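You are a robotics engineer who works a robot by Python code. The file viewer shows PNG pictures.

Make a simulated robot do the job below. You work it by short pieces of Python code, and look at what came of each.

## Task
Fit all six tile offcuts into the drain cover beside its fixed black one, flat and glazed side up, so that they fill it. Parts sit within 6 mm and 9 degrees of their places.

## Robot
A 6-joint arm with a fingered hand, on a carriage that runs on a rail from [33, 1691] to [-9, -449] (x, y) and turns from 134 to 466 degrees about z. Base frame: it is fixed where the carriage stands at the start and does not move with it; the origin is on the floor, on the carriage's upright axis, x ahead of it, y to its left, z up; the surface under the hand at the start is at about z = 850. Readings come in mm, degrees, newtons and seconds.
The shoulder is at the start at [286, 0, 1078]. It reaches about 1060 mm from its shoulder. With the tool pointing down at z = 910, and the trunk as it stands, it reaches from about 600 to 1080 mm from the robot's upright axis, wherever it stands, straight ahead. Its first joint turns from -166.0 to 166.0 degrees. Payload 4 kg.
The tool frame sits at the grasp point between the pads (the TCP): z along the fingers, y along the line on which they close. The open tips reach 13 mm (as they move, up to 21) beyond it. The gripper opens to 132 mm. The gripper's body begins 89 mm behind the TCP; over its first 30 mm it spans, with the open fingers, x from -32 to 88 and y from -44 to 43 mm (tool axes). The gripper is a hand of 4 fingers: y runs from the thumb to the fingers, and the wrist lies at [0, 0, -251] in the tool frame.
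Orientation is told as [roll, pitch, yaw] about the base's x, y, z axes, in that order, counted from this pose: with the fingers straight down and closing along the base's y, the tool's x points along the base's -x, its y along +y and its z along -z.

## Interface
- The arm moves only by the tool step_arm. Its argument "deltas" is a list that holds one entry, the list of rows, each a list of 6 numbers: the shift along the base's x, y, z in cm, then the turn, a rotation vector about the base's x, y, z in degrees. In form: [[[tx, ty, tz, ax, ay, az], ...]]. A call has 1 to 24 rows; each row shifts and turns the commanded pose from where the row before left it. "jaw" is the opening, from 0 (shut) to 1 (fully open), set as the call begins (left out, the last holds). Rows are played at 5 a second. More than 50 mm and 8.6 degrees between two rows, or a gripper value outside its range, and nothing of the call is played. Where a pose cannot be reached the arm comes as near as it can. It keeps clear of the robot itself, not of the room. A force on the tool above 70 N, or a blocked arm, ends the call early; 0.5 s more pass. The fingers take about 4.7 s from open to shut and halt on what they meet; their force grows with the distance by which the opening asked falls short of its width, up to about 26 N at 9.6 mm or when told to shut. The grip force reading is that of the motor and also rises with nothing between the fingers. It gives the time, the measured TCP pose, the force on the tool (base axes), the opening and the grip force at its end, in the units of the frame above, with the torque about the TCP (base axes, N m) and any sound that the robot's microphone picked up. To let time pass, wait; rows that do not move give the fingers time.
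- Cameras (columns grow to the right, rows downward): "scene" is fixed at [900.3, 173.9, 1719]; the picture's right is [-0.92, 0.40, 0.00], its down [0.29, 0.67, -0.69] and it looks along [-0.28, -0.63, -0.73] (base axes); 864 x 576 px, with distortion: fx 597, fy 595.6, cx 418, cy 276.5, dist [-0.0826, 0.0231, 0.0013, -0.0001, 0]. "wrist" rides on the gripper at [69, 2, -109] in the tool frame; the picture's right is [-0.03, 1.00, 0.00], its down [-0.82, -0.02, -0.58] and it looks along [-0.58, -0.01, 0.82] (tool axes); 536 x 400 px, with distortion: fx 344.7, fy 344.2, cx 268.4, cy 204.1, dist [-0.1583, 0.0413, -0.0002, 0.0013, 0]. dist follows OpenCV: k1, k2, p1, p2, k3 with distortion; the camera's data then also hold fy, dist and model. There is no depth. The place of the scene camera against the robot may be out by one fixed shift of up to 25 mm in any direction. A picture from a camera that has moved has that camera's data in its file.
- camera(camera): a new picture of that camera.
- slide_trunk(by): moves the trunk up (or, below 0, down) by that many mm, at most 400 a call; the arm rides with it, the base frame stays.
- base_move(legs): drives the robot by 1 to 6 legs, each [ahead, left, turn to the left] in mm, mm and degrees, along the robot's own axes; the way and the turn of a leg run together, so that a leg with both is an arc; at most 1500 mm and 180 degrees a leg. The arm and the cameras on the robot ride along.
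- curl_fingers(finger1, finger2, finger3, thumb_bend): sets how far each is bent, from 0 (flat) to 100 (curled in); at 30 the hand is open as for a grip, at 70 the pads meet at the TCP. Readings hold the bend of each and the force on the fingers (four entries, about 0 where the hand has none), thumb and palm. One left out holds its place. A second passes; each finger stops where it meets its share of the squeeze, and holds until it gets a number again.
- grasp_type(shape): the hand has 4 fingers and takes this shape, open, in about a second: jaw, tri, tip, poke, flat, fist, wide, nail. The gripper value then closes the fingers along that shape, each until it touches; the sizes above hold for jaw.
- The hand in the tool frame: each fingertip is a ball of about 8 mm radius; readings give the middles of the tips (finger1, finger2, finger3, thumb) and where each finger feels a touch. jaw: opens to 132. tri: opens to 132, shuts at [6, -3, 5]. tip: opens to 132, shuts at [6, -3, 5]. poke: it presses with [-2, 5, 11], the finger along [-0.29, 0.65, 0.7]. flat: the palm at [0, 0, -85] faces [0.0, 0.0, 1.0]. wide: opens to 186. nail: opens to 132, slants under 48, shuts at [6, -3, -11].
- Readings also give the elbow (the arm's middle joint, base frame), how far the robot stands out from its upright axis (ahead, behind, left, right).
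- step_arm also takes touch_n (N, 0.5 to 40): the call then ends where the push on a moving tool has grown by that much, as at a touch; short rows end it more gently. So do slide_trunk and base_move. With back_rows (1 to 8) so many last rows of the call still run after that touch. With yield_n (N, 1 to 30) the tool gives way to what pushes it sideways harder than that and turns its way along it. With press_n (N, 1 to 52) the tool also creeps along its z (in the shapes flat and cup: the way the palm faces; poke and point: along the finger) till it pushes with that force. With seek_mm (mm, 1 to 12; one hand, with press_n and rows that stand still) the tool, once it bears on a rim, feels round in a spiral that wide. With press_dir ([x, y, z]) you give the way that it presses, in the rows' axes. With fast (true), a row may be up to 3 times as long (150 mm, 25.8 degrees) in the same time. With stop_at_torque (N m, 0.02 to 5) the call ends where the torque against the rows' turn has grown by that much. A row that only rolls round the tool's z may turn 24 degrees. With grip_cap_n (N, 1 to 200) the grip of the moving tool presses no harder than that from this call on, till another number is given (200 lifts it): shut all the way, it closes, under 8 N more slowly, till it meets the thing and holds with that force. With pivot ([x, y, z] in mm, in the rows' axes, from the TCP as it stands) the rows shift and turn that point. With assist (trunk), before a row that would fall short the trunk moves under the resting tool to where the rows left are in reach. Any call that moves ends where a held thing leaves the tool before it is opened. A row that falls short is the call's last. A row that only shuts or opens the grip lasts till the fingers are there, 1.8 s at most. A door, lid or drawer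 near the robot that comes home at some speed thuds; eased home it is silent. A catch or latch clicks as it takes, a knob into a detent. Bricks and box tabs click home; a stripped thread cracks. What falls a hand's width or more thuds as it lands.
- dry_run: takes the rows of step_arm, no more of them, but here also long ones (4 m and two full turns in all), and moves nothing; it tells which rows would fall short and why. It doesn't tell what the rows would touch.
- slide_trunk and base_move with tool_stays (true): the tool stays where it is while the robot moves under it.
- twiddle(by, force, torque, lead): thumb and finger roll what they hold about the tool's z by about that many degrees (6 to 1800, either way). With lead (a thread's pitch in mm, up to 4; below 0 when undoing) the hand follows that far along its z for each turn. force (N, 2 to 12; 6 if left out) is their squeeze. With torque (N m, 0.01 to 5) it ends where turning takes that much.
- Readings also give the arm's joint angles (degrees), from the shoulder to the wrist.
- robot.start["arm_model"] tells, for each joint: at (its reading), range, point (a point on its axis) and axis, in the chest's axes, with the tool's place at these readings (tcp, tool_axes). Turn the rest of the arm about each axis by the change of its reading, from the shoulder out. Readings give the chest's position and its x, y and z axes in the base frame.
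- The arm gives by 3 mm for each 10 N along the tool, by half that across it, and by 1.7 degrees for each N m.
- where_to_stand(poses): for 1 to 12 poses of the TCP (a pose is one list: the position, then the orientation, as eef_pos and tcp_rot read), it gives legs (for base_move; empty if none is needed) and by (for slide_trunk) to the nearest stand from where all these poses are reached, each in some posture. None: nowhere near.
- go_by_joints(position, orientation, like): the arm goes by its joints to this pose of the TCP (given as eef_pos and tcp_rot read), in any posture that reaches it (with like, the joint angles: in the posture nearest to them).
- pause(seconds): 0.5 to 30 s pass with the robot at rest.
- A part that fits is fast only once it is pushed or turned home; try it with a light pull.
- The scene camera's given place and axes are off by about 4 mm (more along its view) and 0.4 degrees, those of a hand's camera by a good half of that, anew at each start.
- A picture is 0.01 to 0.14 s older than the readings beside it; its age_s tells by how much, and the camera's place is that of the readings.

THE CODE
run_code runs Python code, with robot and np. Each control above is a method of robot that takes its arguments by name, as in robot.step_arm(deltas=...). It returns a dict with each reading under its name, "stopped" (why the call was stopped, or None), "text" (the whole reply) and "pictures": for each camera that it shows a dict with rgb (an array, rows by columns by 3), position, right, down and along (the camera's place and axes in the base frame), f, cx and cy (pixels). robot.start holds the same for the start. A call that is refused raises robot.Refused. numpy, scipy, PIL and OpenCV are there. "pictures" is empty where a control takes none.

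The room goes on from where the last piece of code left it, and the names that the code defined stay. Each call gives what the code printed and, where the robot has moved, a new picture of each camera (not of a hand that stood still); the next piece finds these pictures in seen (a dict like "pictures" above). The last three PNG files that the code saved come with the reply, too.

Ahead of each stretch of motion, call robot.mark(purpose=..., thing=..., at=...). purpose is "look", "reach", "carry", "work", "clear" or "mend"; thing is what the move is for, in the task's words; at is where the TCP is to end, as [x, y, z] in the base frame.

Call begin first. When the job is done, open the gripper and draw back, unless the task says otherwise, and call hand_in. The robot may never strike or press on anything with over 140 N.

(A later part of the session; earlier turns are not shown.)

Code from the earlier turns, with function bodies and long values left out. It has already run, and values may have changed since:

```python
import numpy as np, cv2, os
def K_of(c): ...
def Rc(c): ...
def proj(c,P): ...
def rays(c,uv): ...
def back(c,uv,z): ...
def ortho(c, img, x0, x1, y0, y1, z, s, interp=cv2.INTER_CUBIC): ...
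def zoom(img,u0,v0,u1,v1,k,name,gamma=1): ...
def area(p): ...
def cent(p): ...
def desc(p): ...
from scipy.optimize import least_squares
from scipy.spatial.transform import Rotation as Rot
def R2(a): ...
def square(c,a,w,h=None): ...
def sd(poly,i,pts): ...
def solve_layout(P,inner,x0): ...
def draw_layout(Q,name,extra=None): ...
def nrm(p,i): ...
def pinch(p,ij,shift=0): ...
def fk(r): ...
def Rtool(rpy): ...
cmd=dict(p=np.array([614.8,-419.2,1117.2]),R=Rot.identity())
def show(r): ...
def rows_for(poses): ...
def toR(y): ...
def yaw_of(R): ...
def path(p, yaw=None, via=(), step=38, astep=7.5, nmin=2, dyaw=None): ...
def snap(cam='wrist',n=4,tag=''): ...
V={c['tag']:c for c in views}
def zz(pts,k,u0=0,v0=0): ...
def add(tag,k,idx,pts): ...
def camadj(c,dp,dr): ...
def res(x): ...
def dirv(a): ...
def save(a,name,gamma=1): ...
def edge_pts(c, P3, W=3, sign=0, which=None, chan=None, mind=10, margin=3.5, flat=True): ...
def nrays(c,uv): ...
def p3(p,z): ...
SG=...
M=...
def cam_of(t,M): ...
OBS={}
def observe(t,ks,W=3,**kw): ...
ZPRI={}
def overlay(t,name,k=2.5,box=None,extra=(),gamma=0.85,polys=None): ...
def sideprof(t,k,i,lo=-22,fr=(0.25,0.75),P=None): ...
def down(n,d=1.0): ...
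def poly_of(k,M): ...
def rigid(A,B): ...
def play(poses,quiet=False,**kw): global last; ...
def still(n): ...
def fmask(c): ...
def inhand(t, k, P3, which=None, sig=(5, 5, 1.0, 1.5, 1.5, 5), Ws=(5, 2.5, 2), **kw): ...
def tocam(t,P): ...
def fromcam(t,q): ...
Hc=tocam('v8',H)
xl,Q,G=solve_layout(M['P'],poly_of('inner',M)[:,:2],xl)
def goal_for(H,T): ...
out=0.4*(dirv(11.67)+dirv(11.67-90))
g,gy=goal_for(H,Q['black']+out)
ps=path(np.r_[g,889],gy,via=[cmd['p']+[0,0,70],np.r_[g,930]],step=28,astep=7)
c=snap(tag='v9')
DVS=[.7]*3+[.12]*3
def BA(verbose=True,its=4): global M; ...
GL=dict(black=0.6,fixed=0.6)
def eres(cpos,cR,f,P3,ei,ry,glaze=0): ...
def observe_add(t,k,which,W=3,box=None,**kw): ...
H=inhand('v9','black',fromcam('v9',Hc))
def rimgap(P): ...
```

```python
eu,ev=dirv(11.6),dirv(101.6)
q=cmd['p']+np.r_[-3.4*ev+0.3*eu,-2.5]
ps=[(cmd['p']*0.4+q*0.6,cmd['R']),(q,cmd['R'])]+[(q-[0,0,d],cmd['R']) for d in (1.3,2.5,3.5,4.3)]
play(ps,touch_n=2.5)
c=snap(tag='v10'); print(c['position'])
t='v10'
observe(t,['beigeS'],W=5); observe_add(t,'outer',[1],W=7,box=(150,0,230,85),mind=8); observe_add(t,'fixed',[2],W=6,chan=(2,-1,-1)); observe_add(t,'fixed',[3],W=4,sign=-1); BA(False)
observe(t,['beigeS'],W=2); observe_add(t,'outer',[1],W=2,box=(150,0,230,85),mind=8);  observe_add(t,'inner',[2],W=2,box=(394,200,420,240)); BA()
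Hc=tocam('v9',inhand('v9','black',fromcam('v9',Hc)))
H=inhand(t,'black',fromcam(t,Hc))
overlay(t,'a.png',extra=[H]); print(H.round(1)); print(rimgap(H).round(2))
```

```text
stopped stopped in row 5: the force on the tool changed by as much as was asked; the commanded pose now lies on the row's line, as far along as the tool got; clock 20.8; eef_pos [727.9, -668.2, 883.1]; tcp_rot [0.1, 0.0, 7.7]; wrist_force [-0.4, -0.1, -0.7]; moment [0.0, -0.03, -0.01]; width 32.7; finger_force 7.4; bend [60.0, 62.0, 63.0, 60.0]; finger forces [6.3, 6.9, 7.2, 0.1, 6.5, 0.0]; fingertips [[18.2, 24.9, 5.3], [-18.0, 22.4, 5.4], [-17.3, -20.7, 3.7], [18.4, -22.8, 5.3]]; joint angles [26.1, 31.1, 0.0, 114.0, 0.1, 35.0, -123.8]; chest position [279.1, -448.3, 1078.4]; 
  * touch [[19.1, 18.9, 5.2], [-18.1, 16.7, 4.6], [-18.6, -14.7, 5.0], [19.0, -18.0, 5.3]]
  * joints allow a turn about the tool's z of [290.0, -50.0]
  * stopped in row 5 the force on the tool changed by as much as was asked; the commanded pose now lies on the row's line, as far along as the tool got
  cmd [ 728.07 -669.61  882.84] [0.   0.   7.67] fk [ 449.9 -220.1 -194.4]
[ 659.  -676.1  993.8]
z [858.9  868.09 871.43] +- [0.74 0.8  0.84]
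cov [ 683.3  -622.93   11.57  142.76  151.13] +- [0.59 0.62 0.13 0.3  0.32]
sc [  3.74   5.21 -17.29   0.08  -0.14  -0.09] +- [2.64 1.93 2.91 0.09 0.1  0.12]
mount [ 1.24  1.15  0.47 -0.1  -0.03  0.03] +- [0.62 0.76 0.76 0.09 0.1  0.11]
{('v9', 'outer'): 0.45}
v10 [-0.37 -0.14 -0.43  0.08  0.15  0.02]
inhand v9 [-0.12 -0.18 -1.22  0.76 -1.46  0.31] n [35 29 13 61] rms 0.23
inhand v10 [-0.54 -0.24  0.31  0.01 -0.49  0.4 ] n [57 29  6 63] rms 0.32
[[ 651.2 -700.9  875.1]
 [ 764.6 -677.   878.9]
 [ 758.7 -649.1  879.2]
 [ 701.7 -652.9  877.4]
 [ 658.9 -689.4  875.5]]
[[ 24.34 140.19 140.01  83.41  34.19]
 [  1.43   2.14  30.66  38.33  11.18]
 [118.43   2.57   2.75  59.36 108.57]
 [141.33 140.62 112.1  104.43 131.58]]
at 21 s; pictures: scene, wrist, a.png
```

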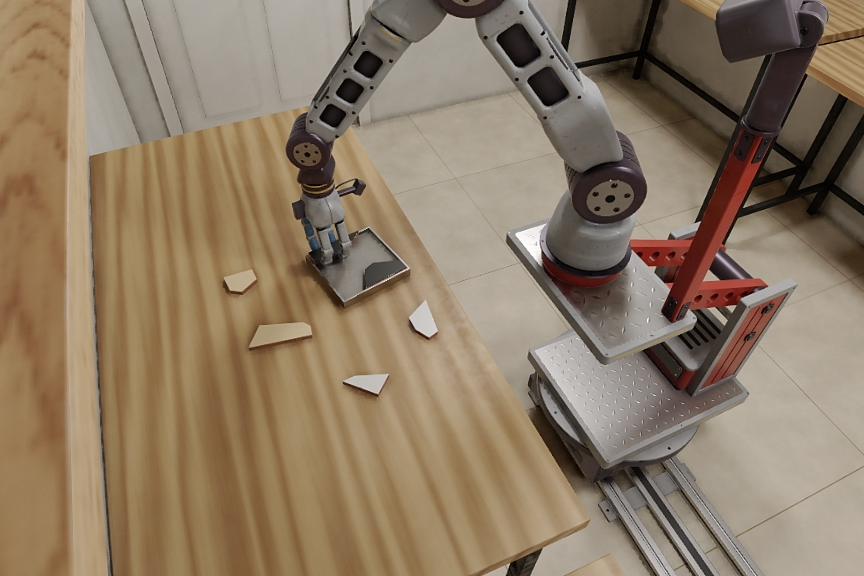

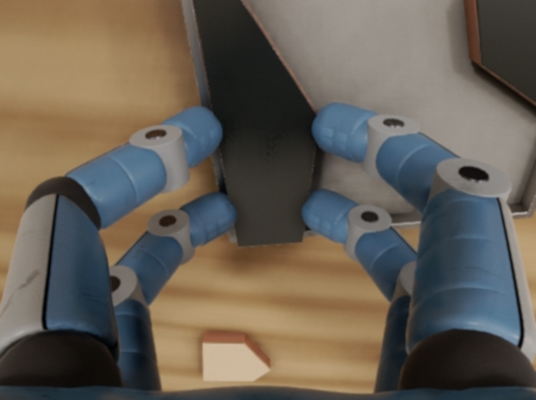

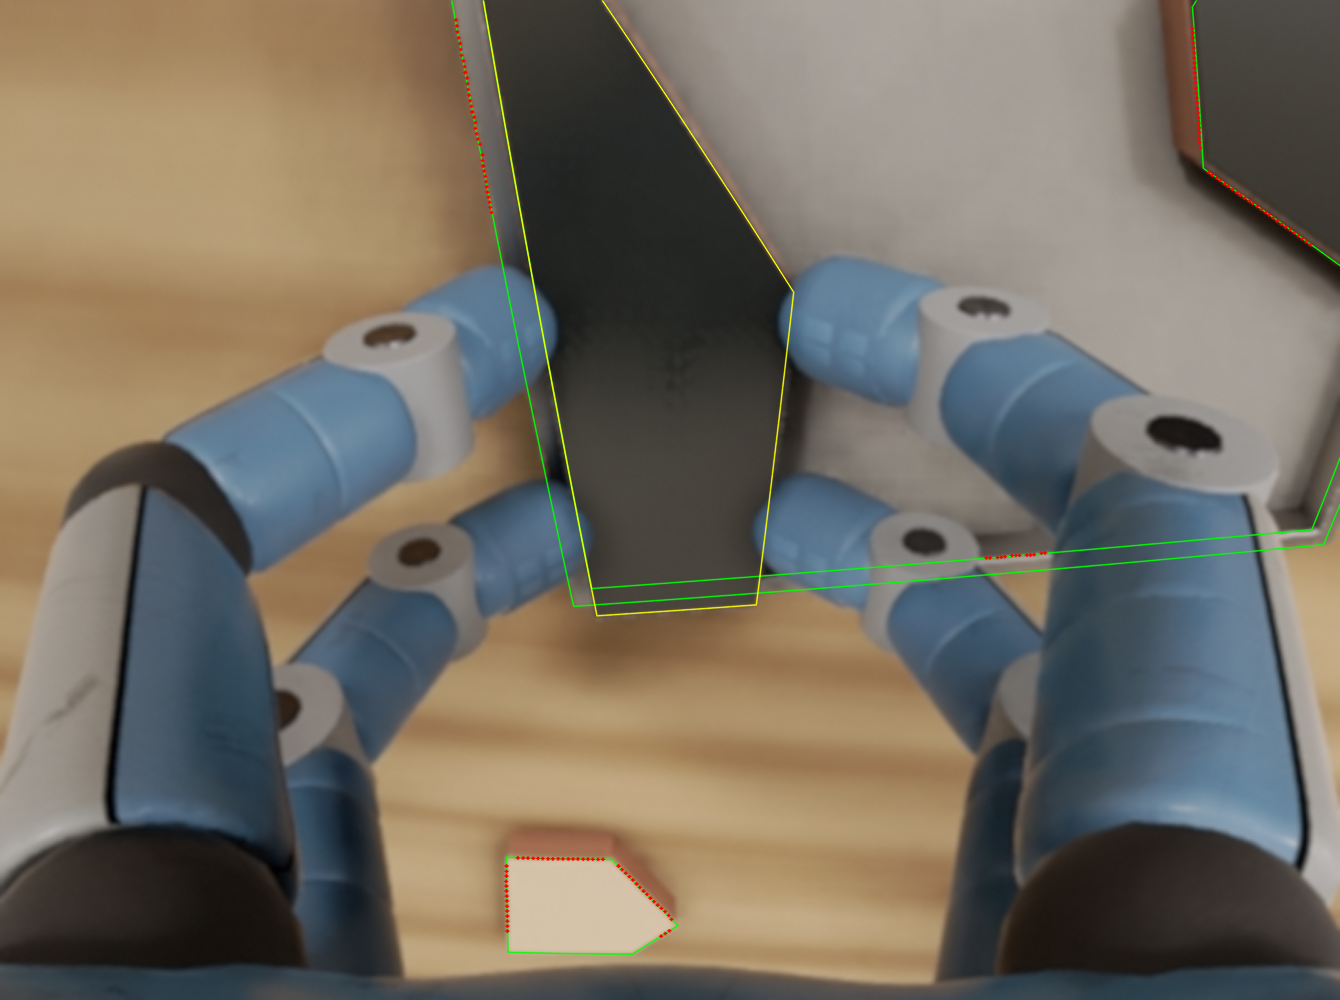

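```python
q=cmd['p']+np.r_[-0.7*ev+1.3*eu,-0.2]; Rq=toR(yaw_of(cmd['R'])-0.3)
play([(q,Rq)]*3)
def look_black(t):
    global Hc,H
    c=snap(tag=t); print(c['position'])
    observe(t,['beigeS'],W=5); observe_add(t,'outer',[1],W=7,box=(150,0,230,85),mind=8); observe_add(t,'fixed',[2],W=6,chan=(2,-1,-1)); observe_add(t,'fixed',[3],W=4,sign=-1); BA(False)
    observe(t,['beigeS'],W=2); observe_add(t,'outer',[1],W=2,box=(150,0,230,85),mind=8);  observe_add(t,'inner',[2],W=2,box=(394,200,420,240)); BA()
    H=inhand(t,'black',fromcam(t,Hc))
    overlay(t,'a.png',extra=[H]); print(H.round(1)); print(rimgap(H).round(2)); print(cam_of(t,M)['position'])
look_black('v11'); print(cam_of('v10',M)['position'])
```

```text
stopped None; clock 21.5; eef_pos [729.1, -670.3, 884.9]; tcp_rot [0.1, 0.0, 7.7]; wrist_force [-0.5, 1.1, -0.7]; moment [0.01, -0.02, 0.0]; width 32.7; finger_force 7.6; bend [60.0, 62.0, 62.0, 60.0]; finger forces [6.5, 6.5, 7.1, 0.0, 6.9, 0.0]; fingertips [[18.2, 24.9, 5.3], [-18.0, 22.4, 5.4], [-17.3, -20.7, 3.7], [18.4, -22.8, 5.3]]; joint angles [26.1, 31.2, 0.0, 113.8, 0.1, 35.1, -123.8]; chest position [279.0, -448.3, 1078.4]; 
  * mean force [-0.87, 0.01, -0.16]
  * touch [[18.4, 18.6, 4.9], [-18.4, 15.8, 5.8], [-18.4, -16.3, 4.7], [18.5, -17.2, 5.3]]
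  * joints allow a turn about the tool's z of [290.0, -50.0]
  cmd [ 729.48 -670.03  882.64] [0.   0.   7.37] fk [ 450.9 -220.6 -194.4]
[ 659.8 -676.9  993.7]
z [858.91 868.06 871.41] +- [0.74 0.79 0.83]
cov [ 683.43 -622.83   11.57  142.78  151.16] +- [0.55 0.57 0.13 0.3  0.31]
sc [  3.8    5.27 -17.15   0.09  -0.14  -0.09] +- [2.62 1.88 2.88 0.09 0.1  0.12]
mount [ 1.41  1.16  0.52 -0.08 -0.02  0.02] +- [0.59 0.74 0.74 0.09 0.1  0.1 ]
{('v9', 'outer'): 0.47}
v11 [-0.31  0.17 -0.22 -0.01  0.1   0.04]
inhand v11 [-0.35 -0.26  0.05  0.27 -0.32  0.24] n [64 29  4 61] rms 0.19
[[ 652.4 -701.1  875. ]
 [ 765.8 -677.4  878.7]
 [ 760.  -649.5  879.1]
 [ 703.  -653.2  877.4]
 [ 660.1 -689.6  875.5]]
[[ 25.31 141.18 141.06  84.47  35.19]
 [  0.94   1.36  29.88  37.69  10.66]
 [117.46   1.6    1.72  58.31 107.59]
 [141.84 141.42 112.9  105.09 132.12]]
[ 660.57555763 -675.19128497  993.72833035]
[ 659.81921846 -674.7721388   993.64012173]
at 22 s; pictures: scene, wrist, a.png
```

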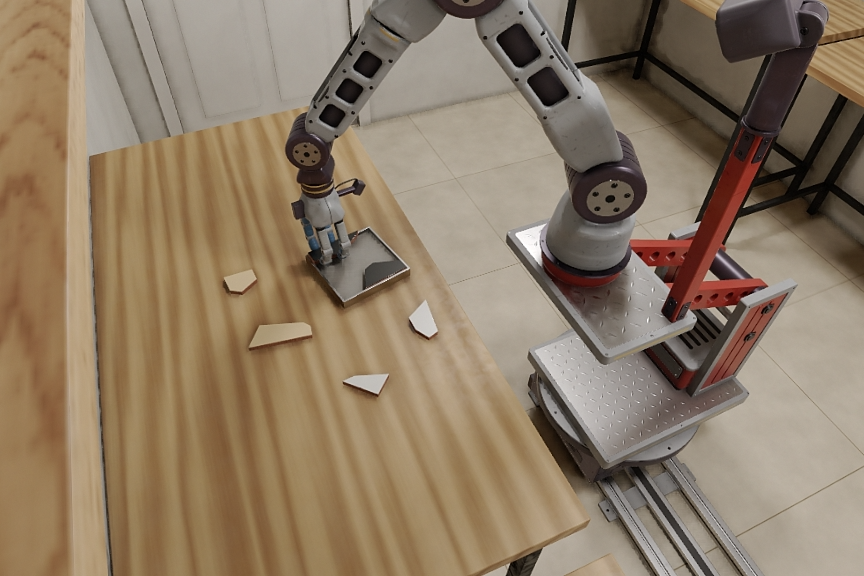

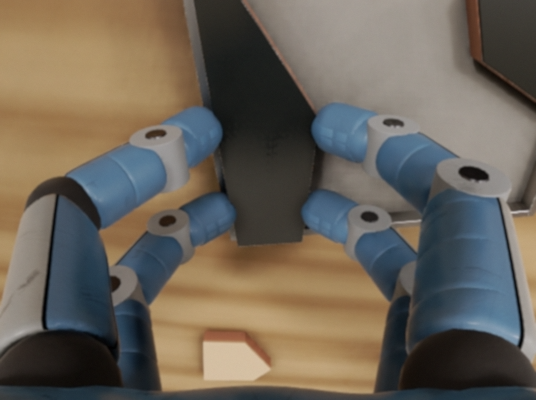

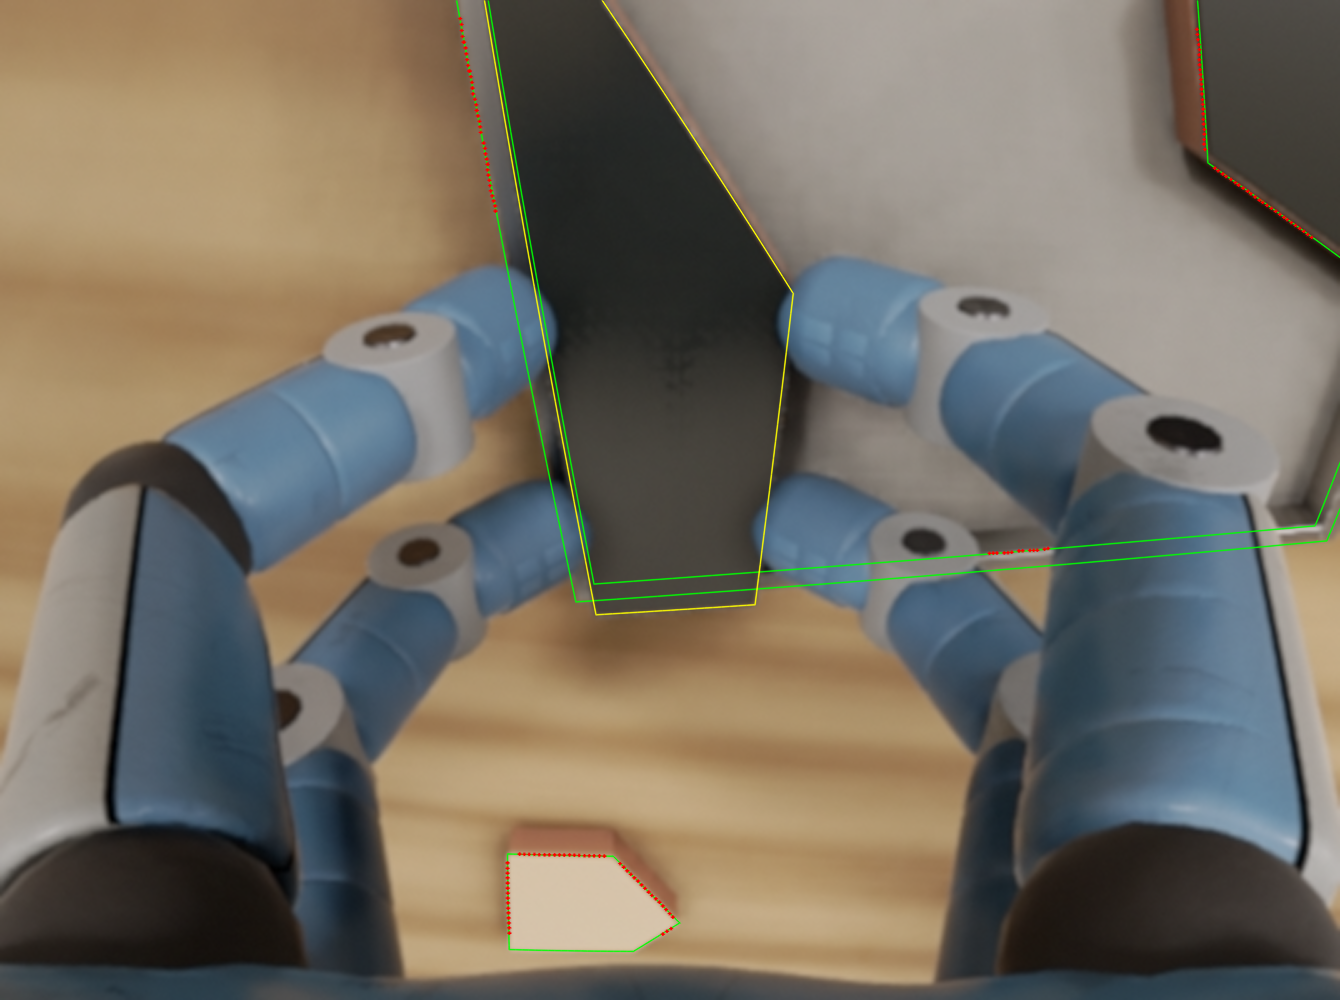

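```python
robot.mark(purpose='clear',thing='black tile offcut',at=[float(v) for v in cmd['p']])
play(still(2),jaw=44/132)
t='v12'; c=snap(tag=t)
observe(t,['beigeS'],W=5); observe_add(t,'outer',[1],W=7,box=(150,0,230,85),mind=8); observe_add(t,'fixed',[2],W=6,chan=(2,-1,-1)); observe_add(t,'fixed',[3],W=4,sign=-1); BA(False)
p=M['P']['black']; ang,tt=rigid(p-cent(p),H[:,:2]); M['placed']['black@1']=np.r_[tt,ang]
H2=inhand(t,'black',poly_of('black@1',M),sig=(5,5,3,3,3,5)); print(H2.round(1)); print(rimgap(H2).round(2))
overlay(t,'a.png',extra=[H2,poly_of('inner',M)])
```

```text
stopped None; clock 22.9; eef_pos [729.1, -670.3, 884.9]; tcp_rot [0.1, 0.0, 7.7]; wrist_force [0.4, 0.9, 0.3]; moment [-0.01, 0.01, -0.02]; width 43.7; finger_force 0.0; bend [57.0, 57.0, 57.0, 57.0]; finger forces [0.0, 0.1, 0.0, 0.0, 0.0, 0.0]; fingertips [[18.6, 28.8, 4.7], [-18.5, 29.5, 4.6], [-18.4, -29.4, 5.2], [18.6, -28.7, 5.3]]; joint angles [26.1, 31.2, 0.0, 113.8, 0.1, 35.1, -123.8]; chest position [279.1, -448.3, 1078.4]; 
  * mean force [-0.03, 0.24, 0.24]
  * joints allow a turn about the tool's z of [290.0, -50.0]
  cmd [ 729.48 -670.03  882.64] [0.   0.   7.37] fk [ 450.9 -220.6 -194.4]
inhand v12 [-0.88 -0.01  5.46  1.57 -3.01  0.25] n [88 29 15 63] rms 0.26
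[[ 652.2 -701.1  873.2]
 [ 764.5 -677.2  879.8]
 [ 758.6 -649.5  880.2]
 [ 702.1 -653.4  877.2]
 [ 659.7 -689.7  873.9]]
[[ 24.97 139.78 139.54  83.48  34.68]
 [  0.95   1.82  30.13  37.65  10.6 ]
 [117.82   3.     3.24  59.3  108.1 ]
 [141.84 140.96 112.66 105.13 132.19]]
at 23 s; pictures: scene, wrist, a.png
```

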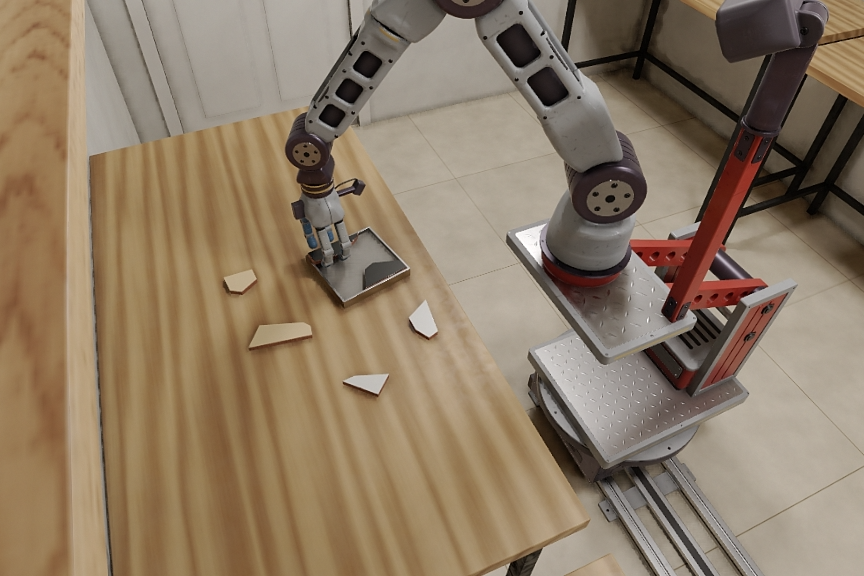

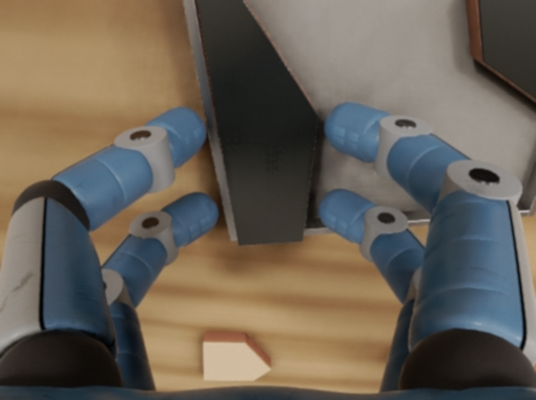

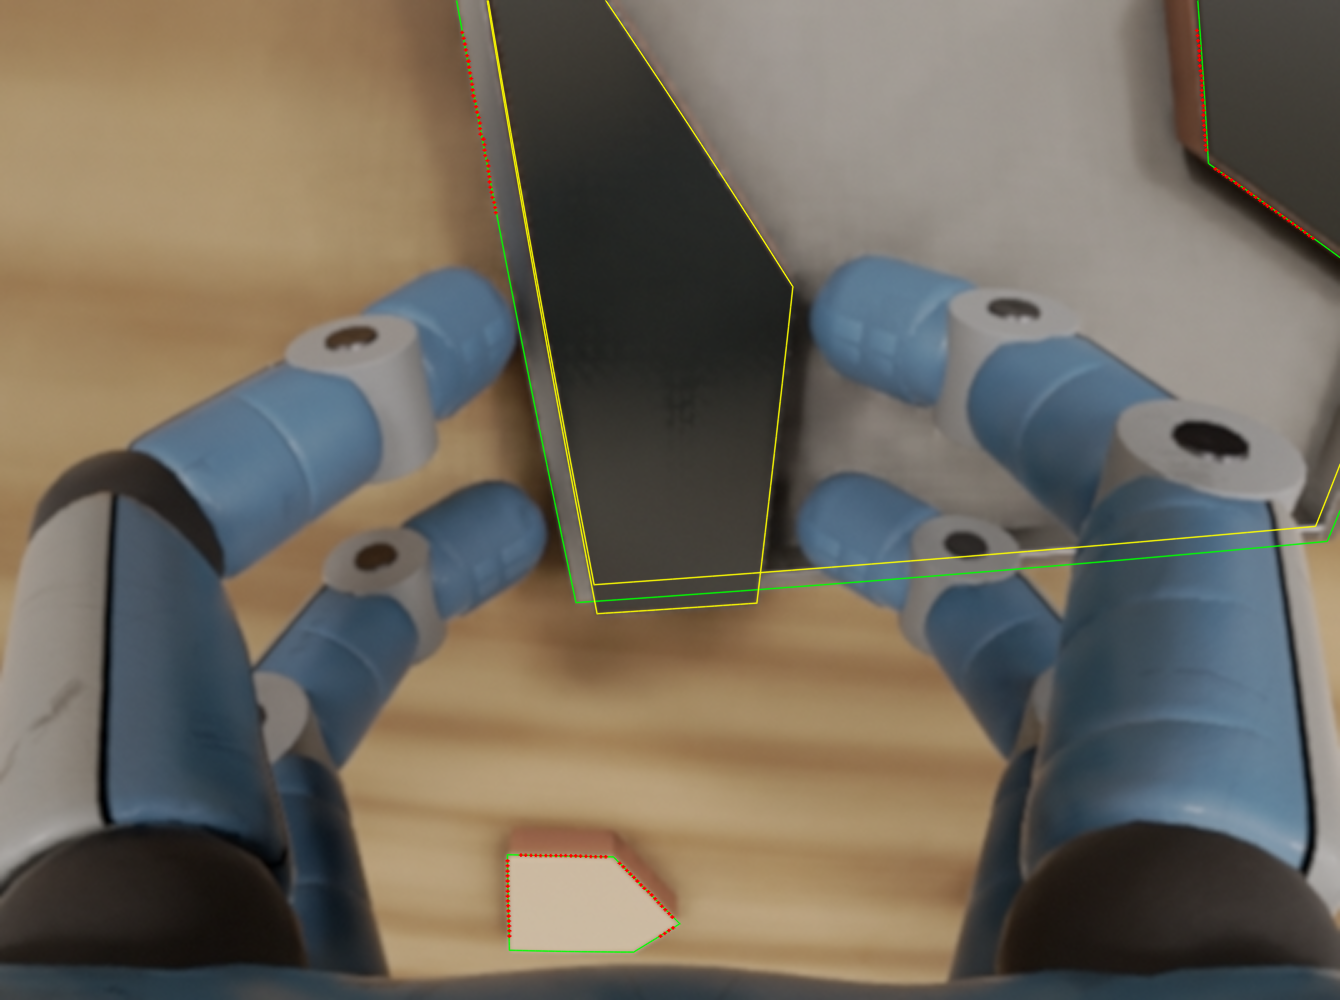

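```python
cs=snap('scene',tag='s12',n=6)
def zim(img,u0,v0,u1,v1,k,g=0.8):
    a=cv2.resize(img[v0:v1,u0:u1].astype(np.float32),None,fx=k,fy=k,interpolation=cv2.INTER_CUBIC); return 255*(np.clip(a,0,255)/255)**g
save(np.vstack([zim(V['v7']['rgb'],270,300,400,375,10),zim(V['v12']['rgb'],210,205,340,260,10)]),'a.png')
save(zim(V['v9']['rgb'],436,0,536,130,9),'b.png')
save(zim(cs['rgb'],295,215,385,290,12),'c.png')
```

```text
at 23 s; pictures: a.png, b.png, c.png
```

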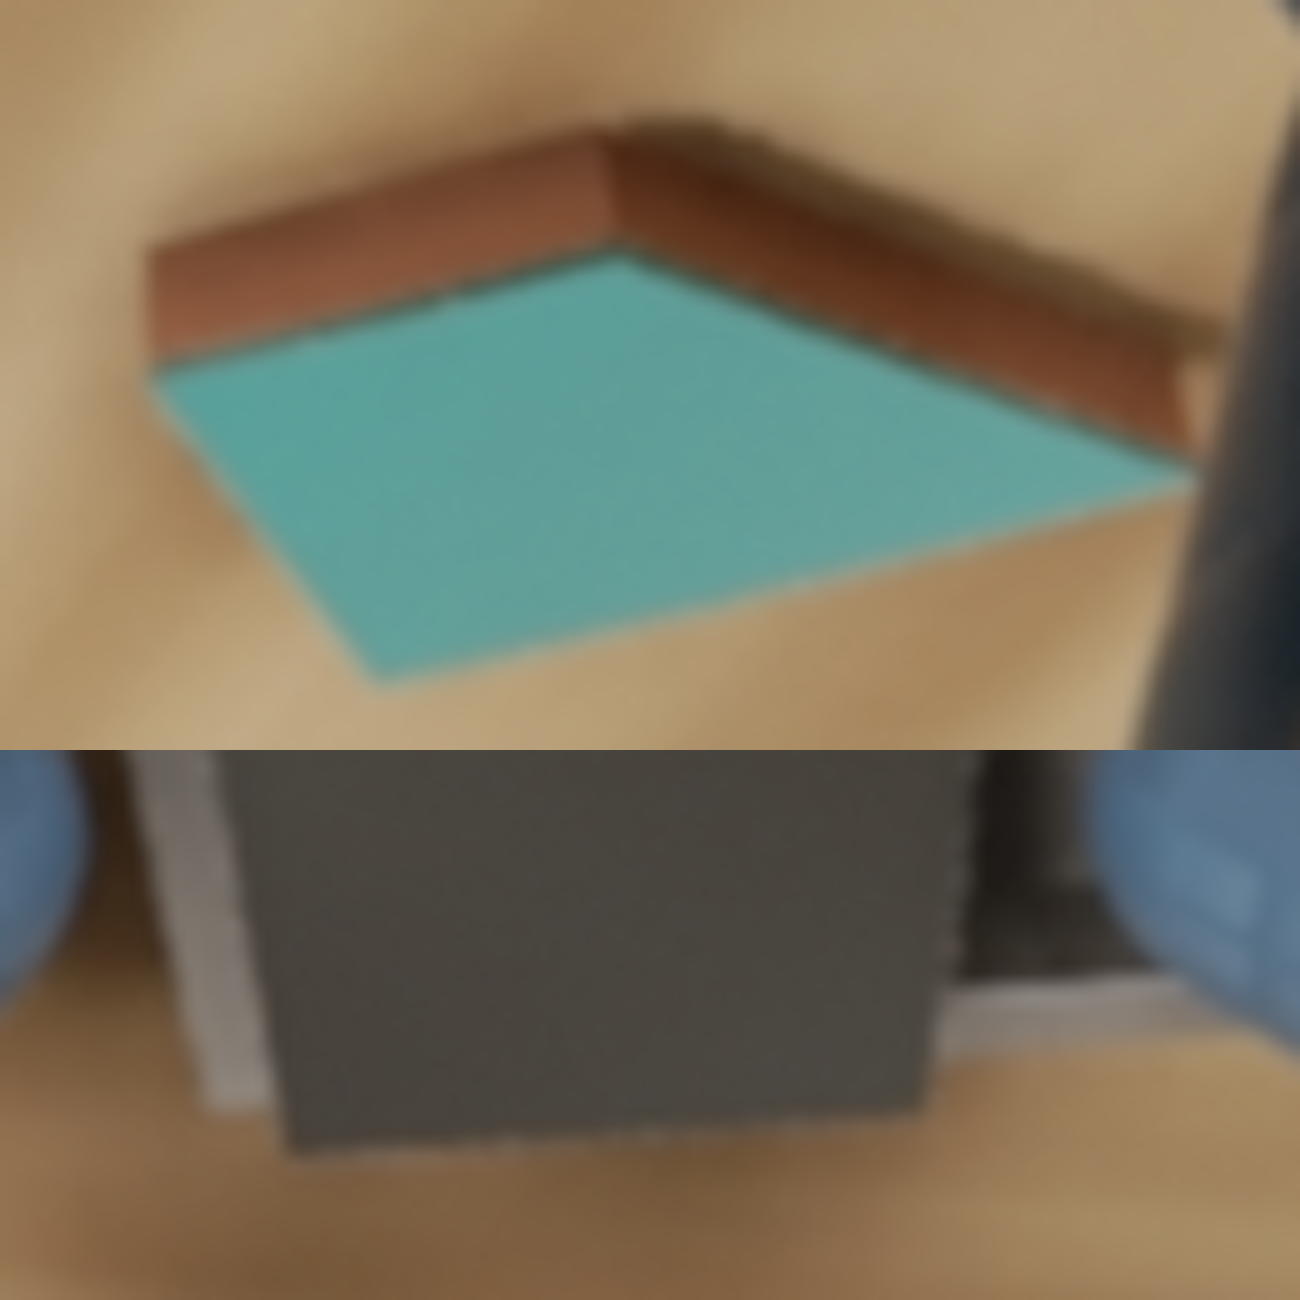

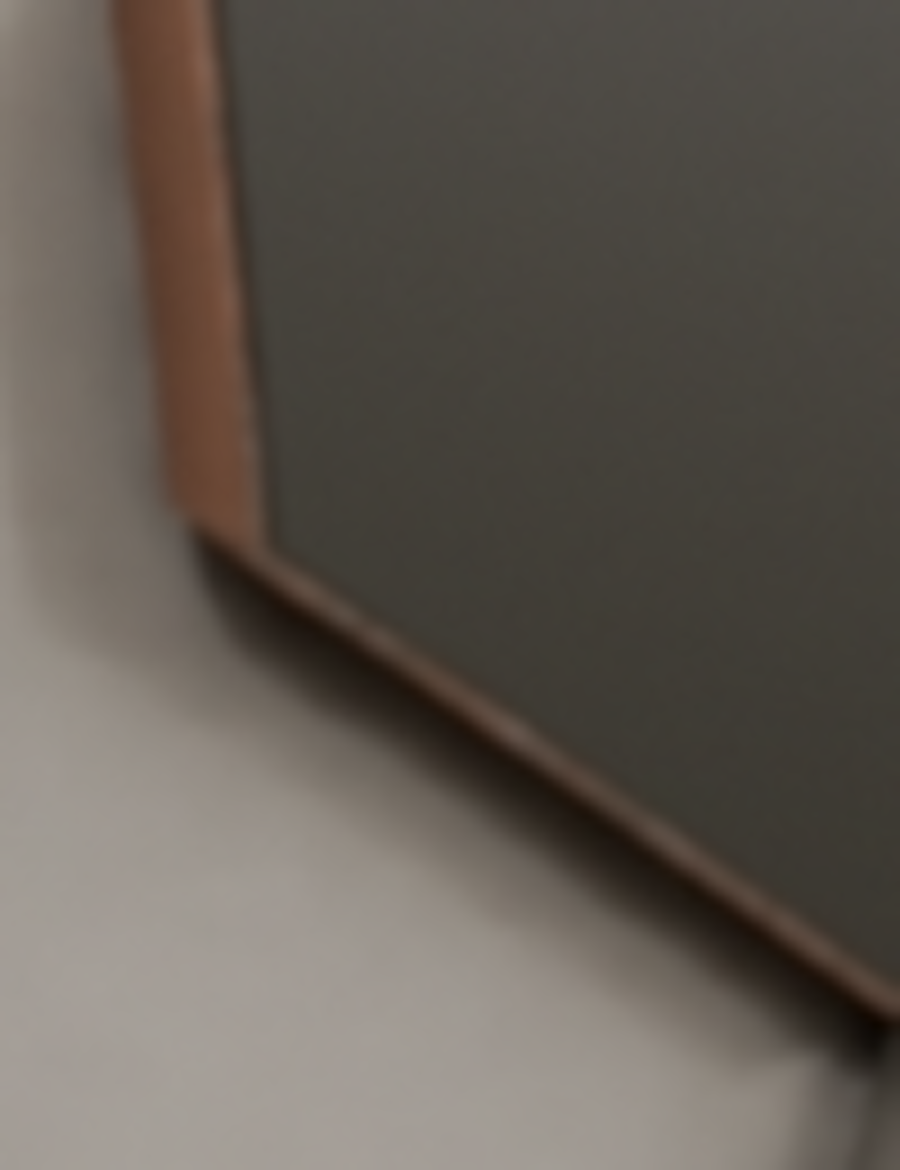

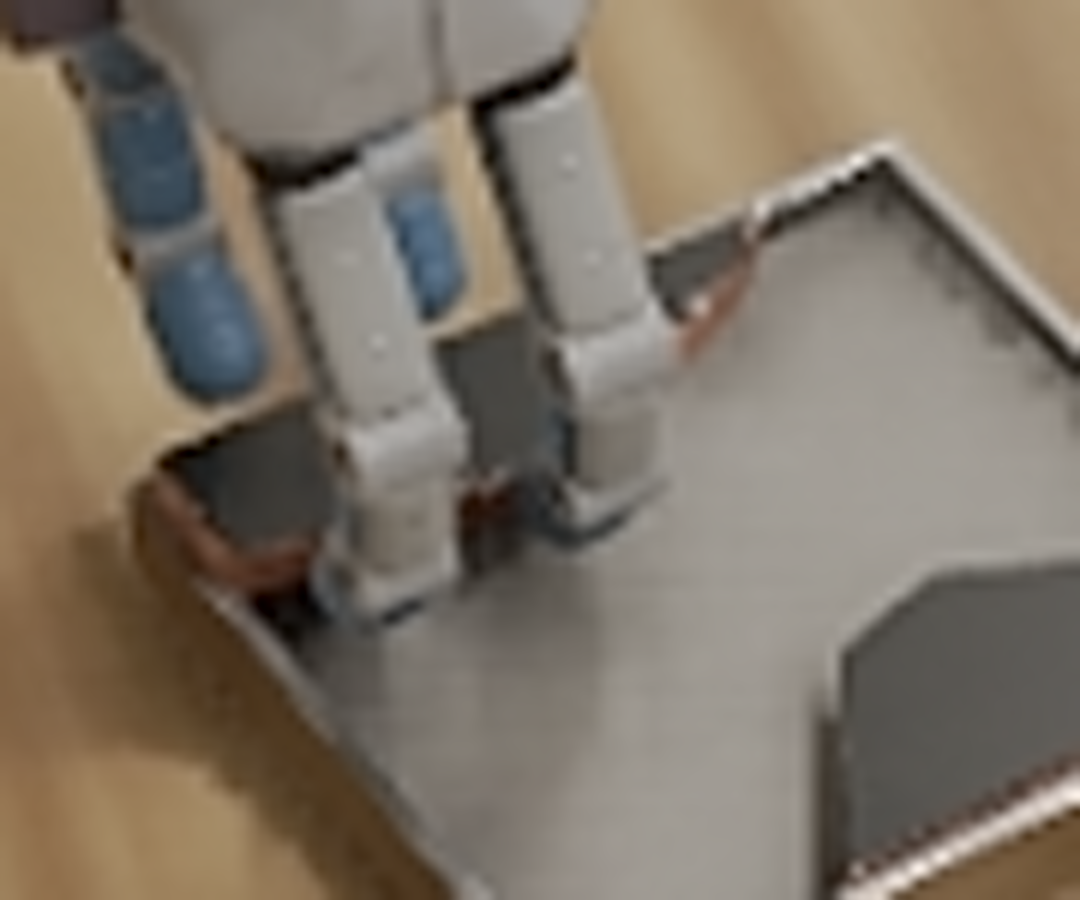

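```python
for t in('v9','v10','v11','v12'):
    observe_add(t,'fixed',[2,3],W=5,chan=(2,-1,-1),mind=6)
observe_add('v12','inner',[2],W=3,box=(306,215,326,240)); observe_add('v12','outer',[2],W=3,box=(306,215,330,245),mind=5)
observe_add('v12','outer',[1],W=3,mind=6)
for t in('v9','v10','v11','v12'): observe_add(t,'beigeS',[0,1,2,3,4],W=2,box=(190,320,285,384))
BA(its=6)
for t in('v9','v10','v11','v12'):
    observe_add(t,'fixed',[2,3],W=2,chan=(2,-1,-1),mind=6)
BA(its=6)
for t in M['dv']: print(t,M['dv'][t].round(2),cam_of(t,M)['position'].round(1))
H2=inhand('v12','black',H2,sig=(5,5,3,3,3,5)); print(H2.round(1)); print(rimgap(H2).round(2))
sideprof('v7','teal',3);sideprof('v9','fixed',2);sideprof('v9','beigeS',0);sideprof('v9','beigeS',4)
overlay('v12','a.png',extra=[H2])
xl,Q,G=solve_layout(M['P'],poly_of('inner',M)[:,:2],xl); print(xl.round(2))
```

```text
z [858.91 868.81 870.95] +- [0.74 0.78 0.82]
cov [ 683.22 -623.38   11.54  142.43  150.8 ] +- [0.52 0.55 0.12 0.29 0.31]
sc [  3.98   3.72 -18.54   0.06  -0.13  -0.13] +- [2.6  1.84 2.82 0.09 0.1  0.12]
mount [ 1.11  1.48  1.21 -0.05 -0.11  0.03] +- [0.57 0.72 0.73 0.09 0.09 0.1 ]
{('v9', 'outer'): 0.58}
v12 [-0.13  0.21 -0.65 -0.02  0.08 -0.02]
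z [858.92 868.82 870.94] +- [0.74 0.78 0.82]
cov [ 683.19 -623.47   11.53  142.41  150.78] +- [0.52 0.55 0.12 0.29 0.31]
sc [  4.07   3.51 -18.6    0.06  -0.13  -0.14] +- [2.6  1.84 2.82 0.09 0.1  0.12]
mount [ 1.03  1.47  1.22 -0.05 -0.12  0.04] +- [0.57 0.72 0.73 0.09 0.09 0.1 ]
{('v9', 'outer'): 0.58}
v12 [-0.16  0.21 -0.64 -0.02  0.08 -0.02]
v1 [-0.02 -0.28  0.31 -0.08  0.02 -0.09] [ 548.1 -415.9 1226.2]
v2 [-0.15 -0.64  1.1  -0.13 -0.13  0.11] [ 596.2 -531.7 1119.8]
v3 [-0.09  0.13 -0.14  0.02  0.02  0.03] [ 612.1 -744.8 1038.7]
v4 [0. 0. 0. 0. 0. 0.] [ 637.6 -772.   976.6]
v6 [ 0.76  0.54  0.16  0.03 -0.07  0.09] [ 576.1 -804.9  993.3]
v7 [-0.65 -1.05  0.13 -0.03  0.04 -0.11] [ 576.2 -804.9  975.3]
v8 [ 0.17  0.53  0.47 -0.06 -0.01  0.06] [ 577.5 -804.5  973.1]
v9 [ 0.3   0.6   0.16  0.01 -0.06 -0.09] [ 659.9 -672.3  998.2]
v10 [-0.1  -0.2  -0.83  0.05  0.09 -0.02] [ 660.7 -675.1  992.8]
v11 [-0.05  0.17 -0.62 -0.03  0.09 -0.01] [ 661.5 -675.5  992.9]
v12 [-0.16  0.21 -0.64 -0.02  0.08 -0.02] [ 661.5 -675.6  992.8]
inhand v12 [ 0.8  -0.68 -0.87  0.03 -0.05 -0.09] n [90 29 12 63] rms 0.25
[[ 652.9 -701.7  872.3]
 [ 765.3 -678.   879. ]
 [ 759.4 -650.3  879.4]
 [ 703.  -654.1  876.3]
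 [ 660.5 -690.3  873. ]]
[[ 25.92 140.73 140.52  84.46  35.64]
 [  0.63   1.39  29.7   37.28  10.27]
 [116.49   1.68   1.89  57.95 106.77]
 [141.78 141.02 112.71 105.13 132.14]]
v7 teal 3 [(0.5, 12.600000381469727), (-5.25, 2.0), (-9.25, 7.400000095367432), (-12.5, 3.200000047683716)]
v9 fixed 2 [(1.25, 2.5), (-0.5, 7.699999809265137), (-2.75, 1.899999976158142), (-5.25, 1.2999999523162842), (-9.5, 4.599999904632568), (-12.75, 1.600000023841858)]
v9 beigeS 0 [(0.0, 10.899999618530273), (-3.75, 1.2000000476837158), (-7.75, 1.2000000476837158), (-12.25, 3.5)]
v9 beigeS 4 [(0.0, 10.100000381469727), (-8.75, 1.899999976158142), (-14.0, 1.2000000476837158), (-17.75, 1.399999976158142), (-20.75, 1.2000000476837158)]
[ 715.35 -672.94   52.79  635.86 -647.69  110.35  728.88 -628.23    4.33  727.49 -568.36  -32.01  700.76 -589.77   84.93  675.89 -639.84    9.49    1.92
    1.21]
at 23 s; pictures: a.png
```

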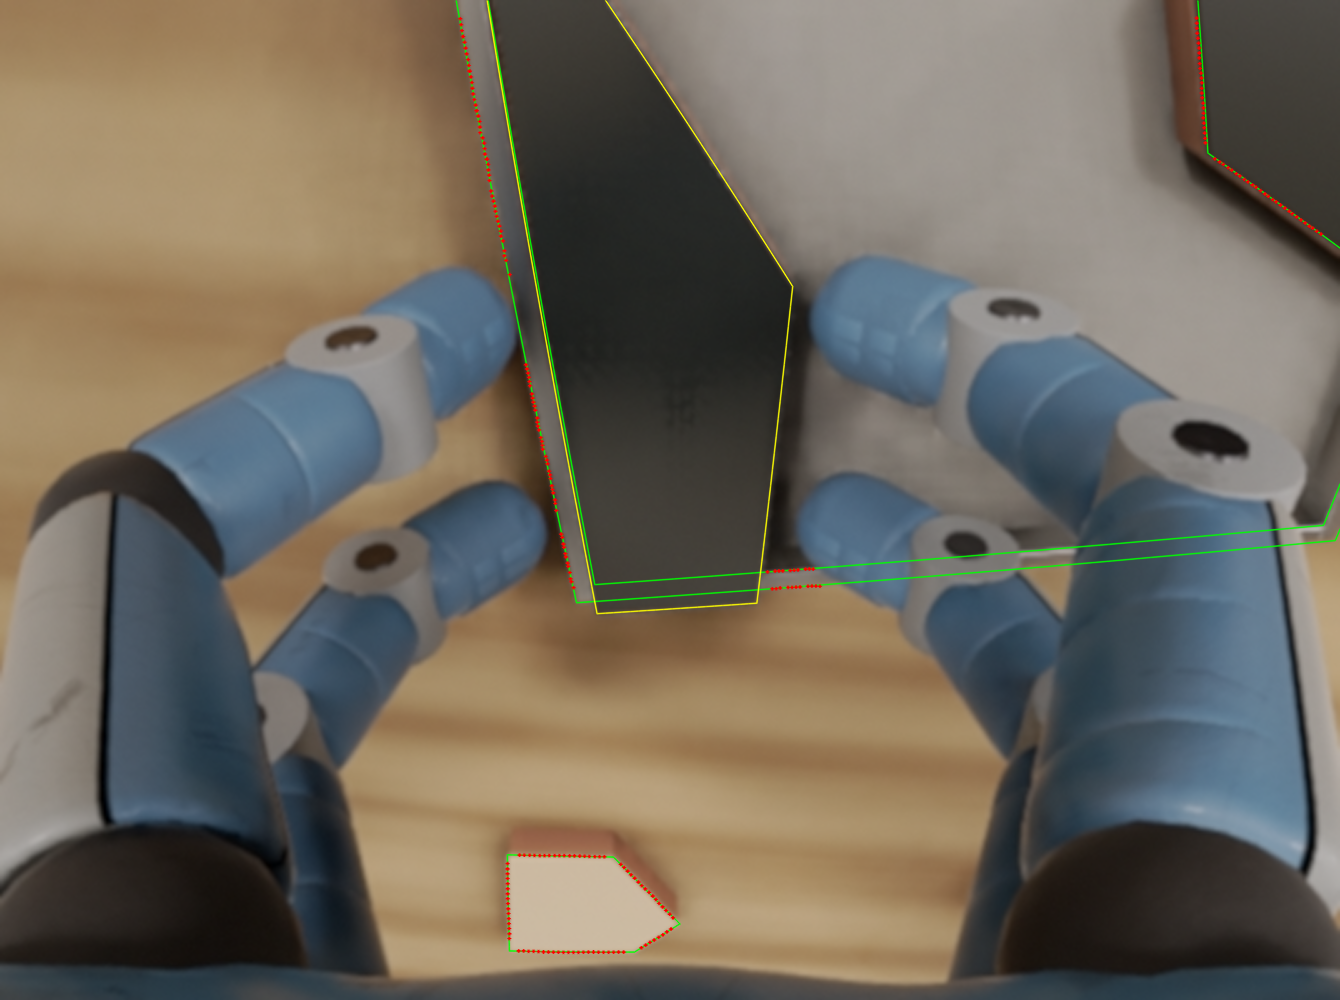

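```python
eu,ev=dirv(11.53),dirv(101.53)
q=cmd['p']+np.r_[-1.6*eu,0.2]
robot.mark(purpose='mend',thing='black tile offcut',at=[float(v) for v in q])
play(still(3),jaw=0,grip_cap_n=4)
play([(q,cmd['R'])]*2)
def look_black(t):
    global Hc,H
    c=snap(tag=t); print(c['position'])
    observe_add(t,'beigeS',[0,1,2,3,4],W=5,box=(190,320,285,384)); observe_add(t,'outer',[1],W=7,box=(150,0,230,85),mind=8); observe_add(t,'fixed',[2,3],W=6,chan=(2,-1,-1),mind=6); BA(False)
    observe_add(t,'beigeS',[0,1,2,3,4],W=2,box=(190,320,285,384)); observe_add(t,'outer',[1],W=2,box=(150,0,230,85),mind=8);  observe_add(t,'inner',[2],W=2,box=(400,200,420,240)); BA()
    H=inhand(t,'black',H2,sig=(5,5,2,2,2,5))
    overlay(t,'a.png',extra=[H]); print(H.round(1)); print(rimgap(H).round(2)); print(cam_of(t,M)['position'])
look_black('v13'); print(cam_of('v12',M)['position'])
```

```text
stopped None; clock 25.3; eef_pos [728.7, -668.6, 883.9]; tcp_rot [0.1, 0.1, 7.7]; wrist_force [-0.2, 1.7, 3.4]; moment [-0.04, 0.03, -0.01]; width 22.8; finger_force 3.3; bend [63.0, 65.0, 64.0, 63.0]; finger forces [5.1, 3.0, 4.6, 0.0, 1.4, 0.0]; fingertips [[18.2, 19.0, 4.6], [-17.6, 16.6, 4.7], [-18.2, -17.5, 5.0], [18.2, -17.7, 4.1]]; joint angles [26.1, 31.1, 0.0, 113.7, 0.1, 35.3, -123.7]; chest position [279.0, -448.3, 1078.5]; 
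  * mean force [-0.06, 0.85, 1.99]
  * touch [[19.3, 18.1, 14.0], [-13.6, 15.1, 14.5], [-15.5, -16.9, 13.5], [22.1, -19.9, 13.1]]
  * joints allow a turn about the tool's z of [290.0, -50.0]
  cmd [ 729.48 -670.03  882.64] [0.   0.   7.37] fk [ 451.3 -220.8 -193. ]
stopped None; clock 25.8; eef_pos [727.5, -668.8, 884.8]; tcp_rot [0.1, 0.0, 7.7]; wrist_force [2.0, 1.9, 2.3]; moment [-0.01, 0.03, -0.03]; width 22.8; finger_force 3.6; bend [63.0, 65.0, 64.0, 63.0]; finger forces [5.0, 2.8, 4.6, 0.0, 1.6, 0.0]; fingertips [[18.2, 19.0, 4.6], [-17.6, 16.6, 4.7], [-18.2, -17.5, 5.0], [18.2, -17.7, 4.1]]; joint angles [26.1, 31.0, 0.0, 113.9, 0.1, 35.2, -123.8]; chest position [279.1, -448.2, 1078.4]; 
  * touch [[19.9, 17.9, 14.1], [-14.2, 14.7, 13.7], [-15.2, -16.9, 14.6], [22.4, -20.0, 13.0]]
  * joints allow a turn about the tool's z of [290.0, -50.0]
  cmd [ 727.91 -670.35  882.84] [0.   0.   7.37] fk [ 450.3 -220.3 -193.1]
[ 659.6 -675.8  993.1]
z [858.9  868.84 870.91] +- [0.74 0.78 0.82]
cov [ 683.16 -623.39   11.54  142.43  150.78] +- [0.5  0.53 0.12 0.29 0.31]
sc [  3.98   3.84 -18.69   0.05  -0.13  -0.12] +- [2.59 1.82 2.8  0.09 0.1  0.12]
mount [ 1.02  1.48  1.08 -0.06 -0.11  0.02] +- [0.55 0.71 0.72 0.09 0.09 0.1 ]
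{('v9', 'outer'): 0.55, ('v13', 'inner'): 0.81}
v13 [-0.37 -0.35  0.89 -0.06 -0.06  0.03]
inhand v13 [0.67 0.66 3.72 6.5  4.64 0.34] n [52 11 11 57] rms 0.42
[[ 653.5 -701.   877.4]
 [ 766.  -677.   877.7]
 [ 760.1 -649.6  881.8]
 [ 703.6 -653.6  882.8]
 [ 661.1 -689.7  878.8]]
[[ 26.63 141.64 141.39  85.23  36.36]
 [  1.11   2.09  30.11  37.5   10.67]
 [115.79   0.79   1.04  57.19 106.06]
 [141.32 140.33 112.31 104.93 131.76]]
[ 660.94589711 -674.94213078  993.96325817]
[ 661.53763792 -675.50020196  992.79156633]
at 26 s; pictures: scene, wrist, a.png
```

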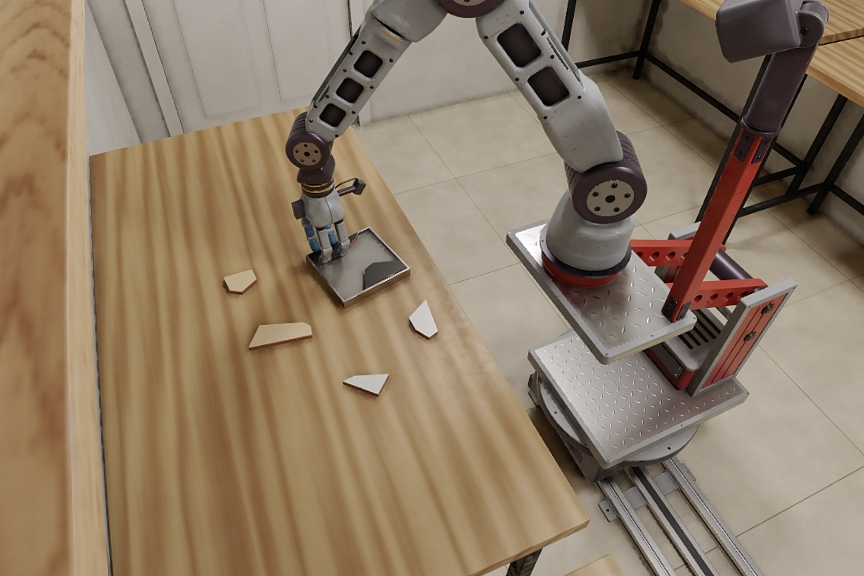

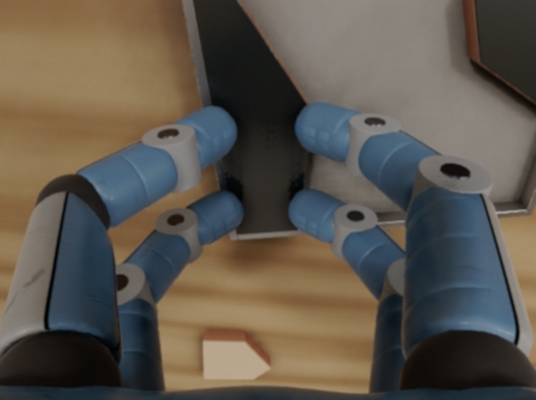

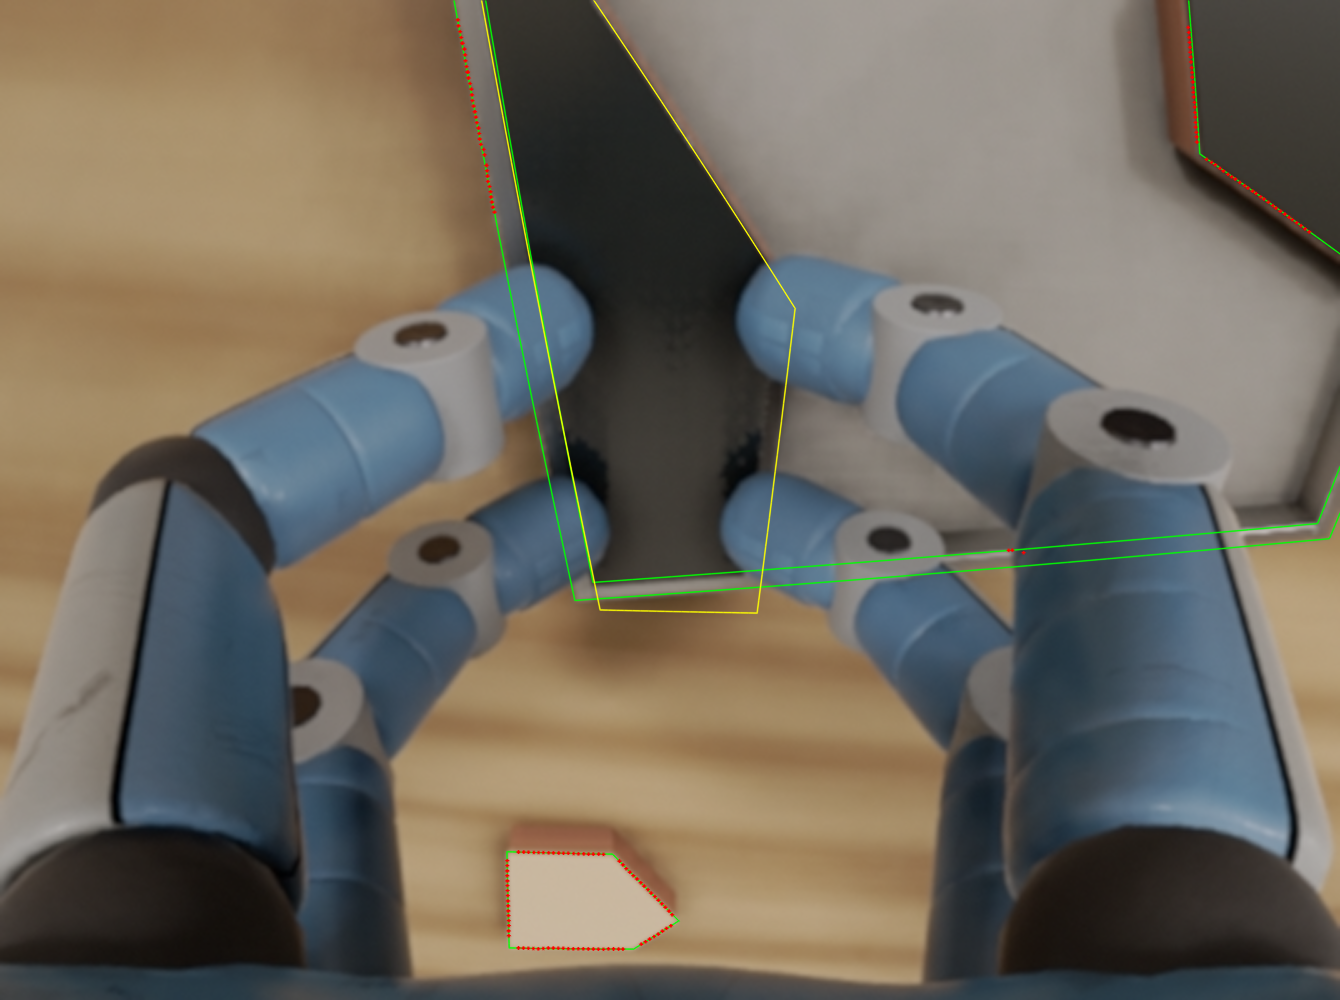

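```python
for k in [k for k in OBS if k[0]=='v13']: OBS.pop(k)
M['dv'].pop('v13'); M['dv'].pop('v4')
p0=cmd['p'].copy(); y0=yaw_of(cmd['R'])
ps=[(p0+[0,0,4],toR(y0)),(p0+[0,0,14],toR(y0)),(p0+[1,4,30],toR(y0-5)),(p0+[2,12,44],toR(y0-12)),(p0+[3,18,50],toR(y0-18))]
robot.mark(purpose='clear',thing='black tile offcut',at=[float(v) for v in ps[-1][0]])
play(ps,jaw=50/132)
t='v14'; c=snap(tag=t); cs=snap('scene',tag='s14')
overlay(t,'a.png',extra=[poly_of(k,M) for k in('inner','outer','fixed','black@1','beigeS')])
```

```text
stopped None; clock 27.2; eef_pos [730.6, -652.1, 932.7]; tcp_rot [-0.1, -0.2, -10.7]; wrist_force [0.4, -0.4, -0.6]; moment [-0.05, 0.01, -0.01]; width 49.2; finger_force 0.1; bend [55.0, 55.0, 55.0, 55.0]; finger forces [0.0, 0.0, 0.1, 0.0, 0.0, 0.0]; fingertips [[18.6, 33.2, 5.2], [-17.5, 32.0, 5.6], [-18.0, -33.4, 4.4], [17.7, -32.3, 5.2]]; joint angles [24.1, 25.6, 0.0, 113.6, -0.1, 40.7, -103.3]; chest position [277.9, -448.6, 1077.5]; 
  * joints allow a turn about the tool's z of [270.0, -70.0]
  cmd [ 730.91 -652.35  932.84] [  0.     0.   -10.63] fk [ 452.4 -202.7 -144.8]
at 27 s; pictures: scene, wrist, a.png
```

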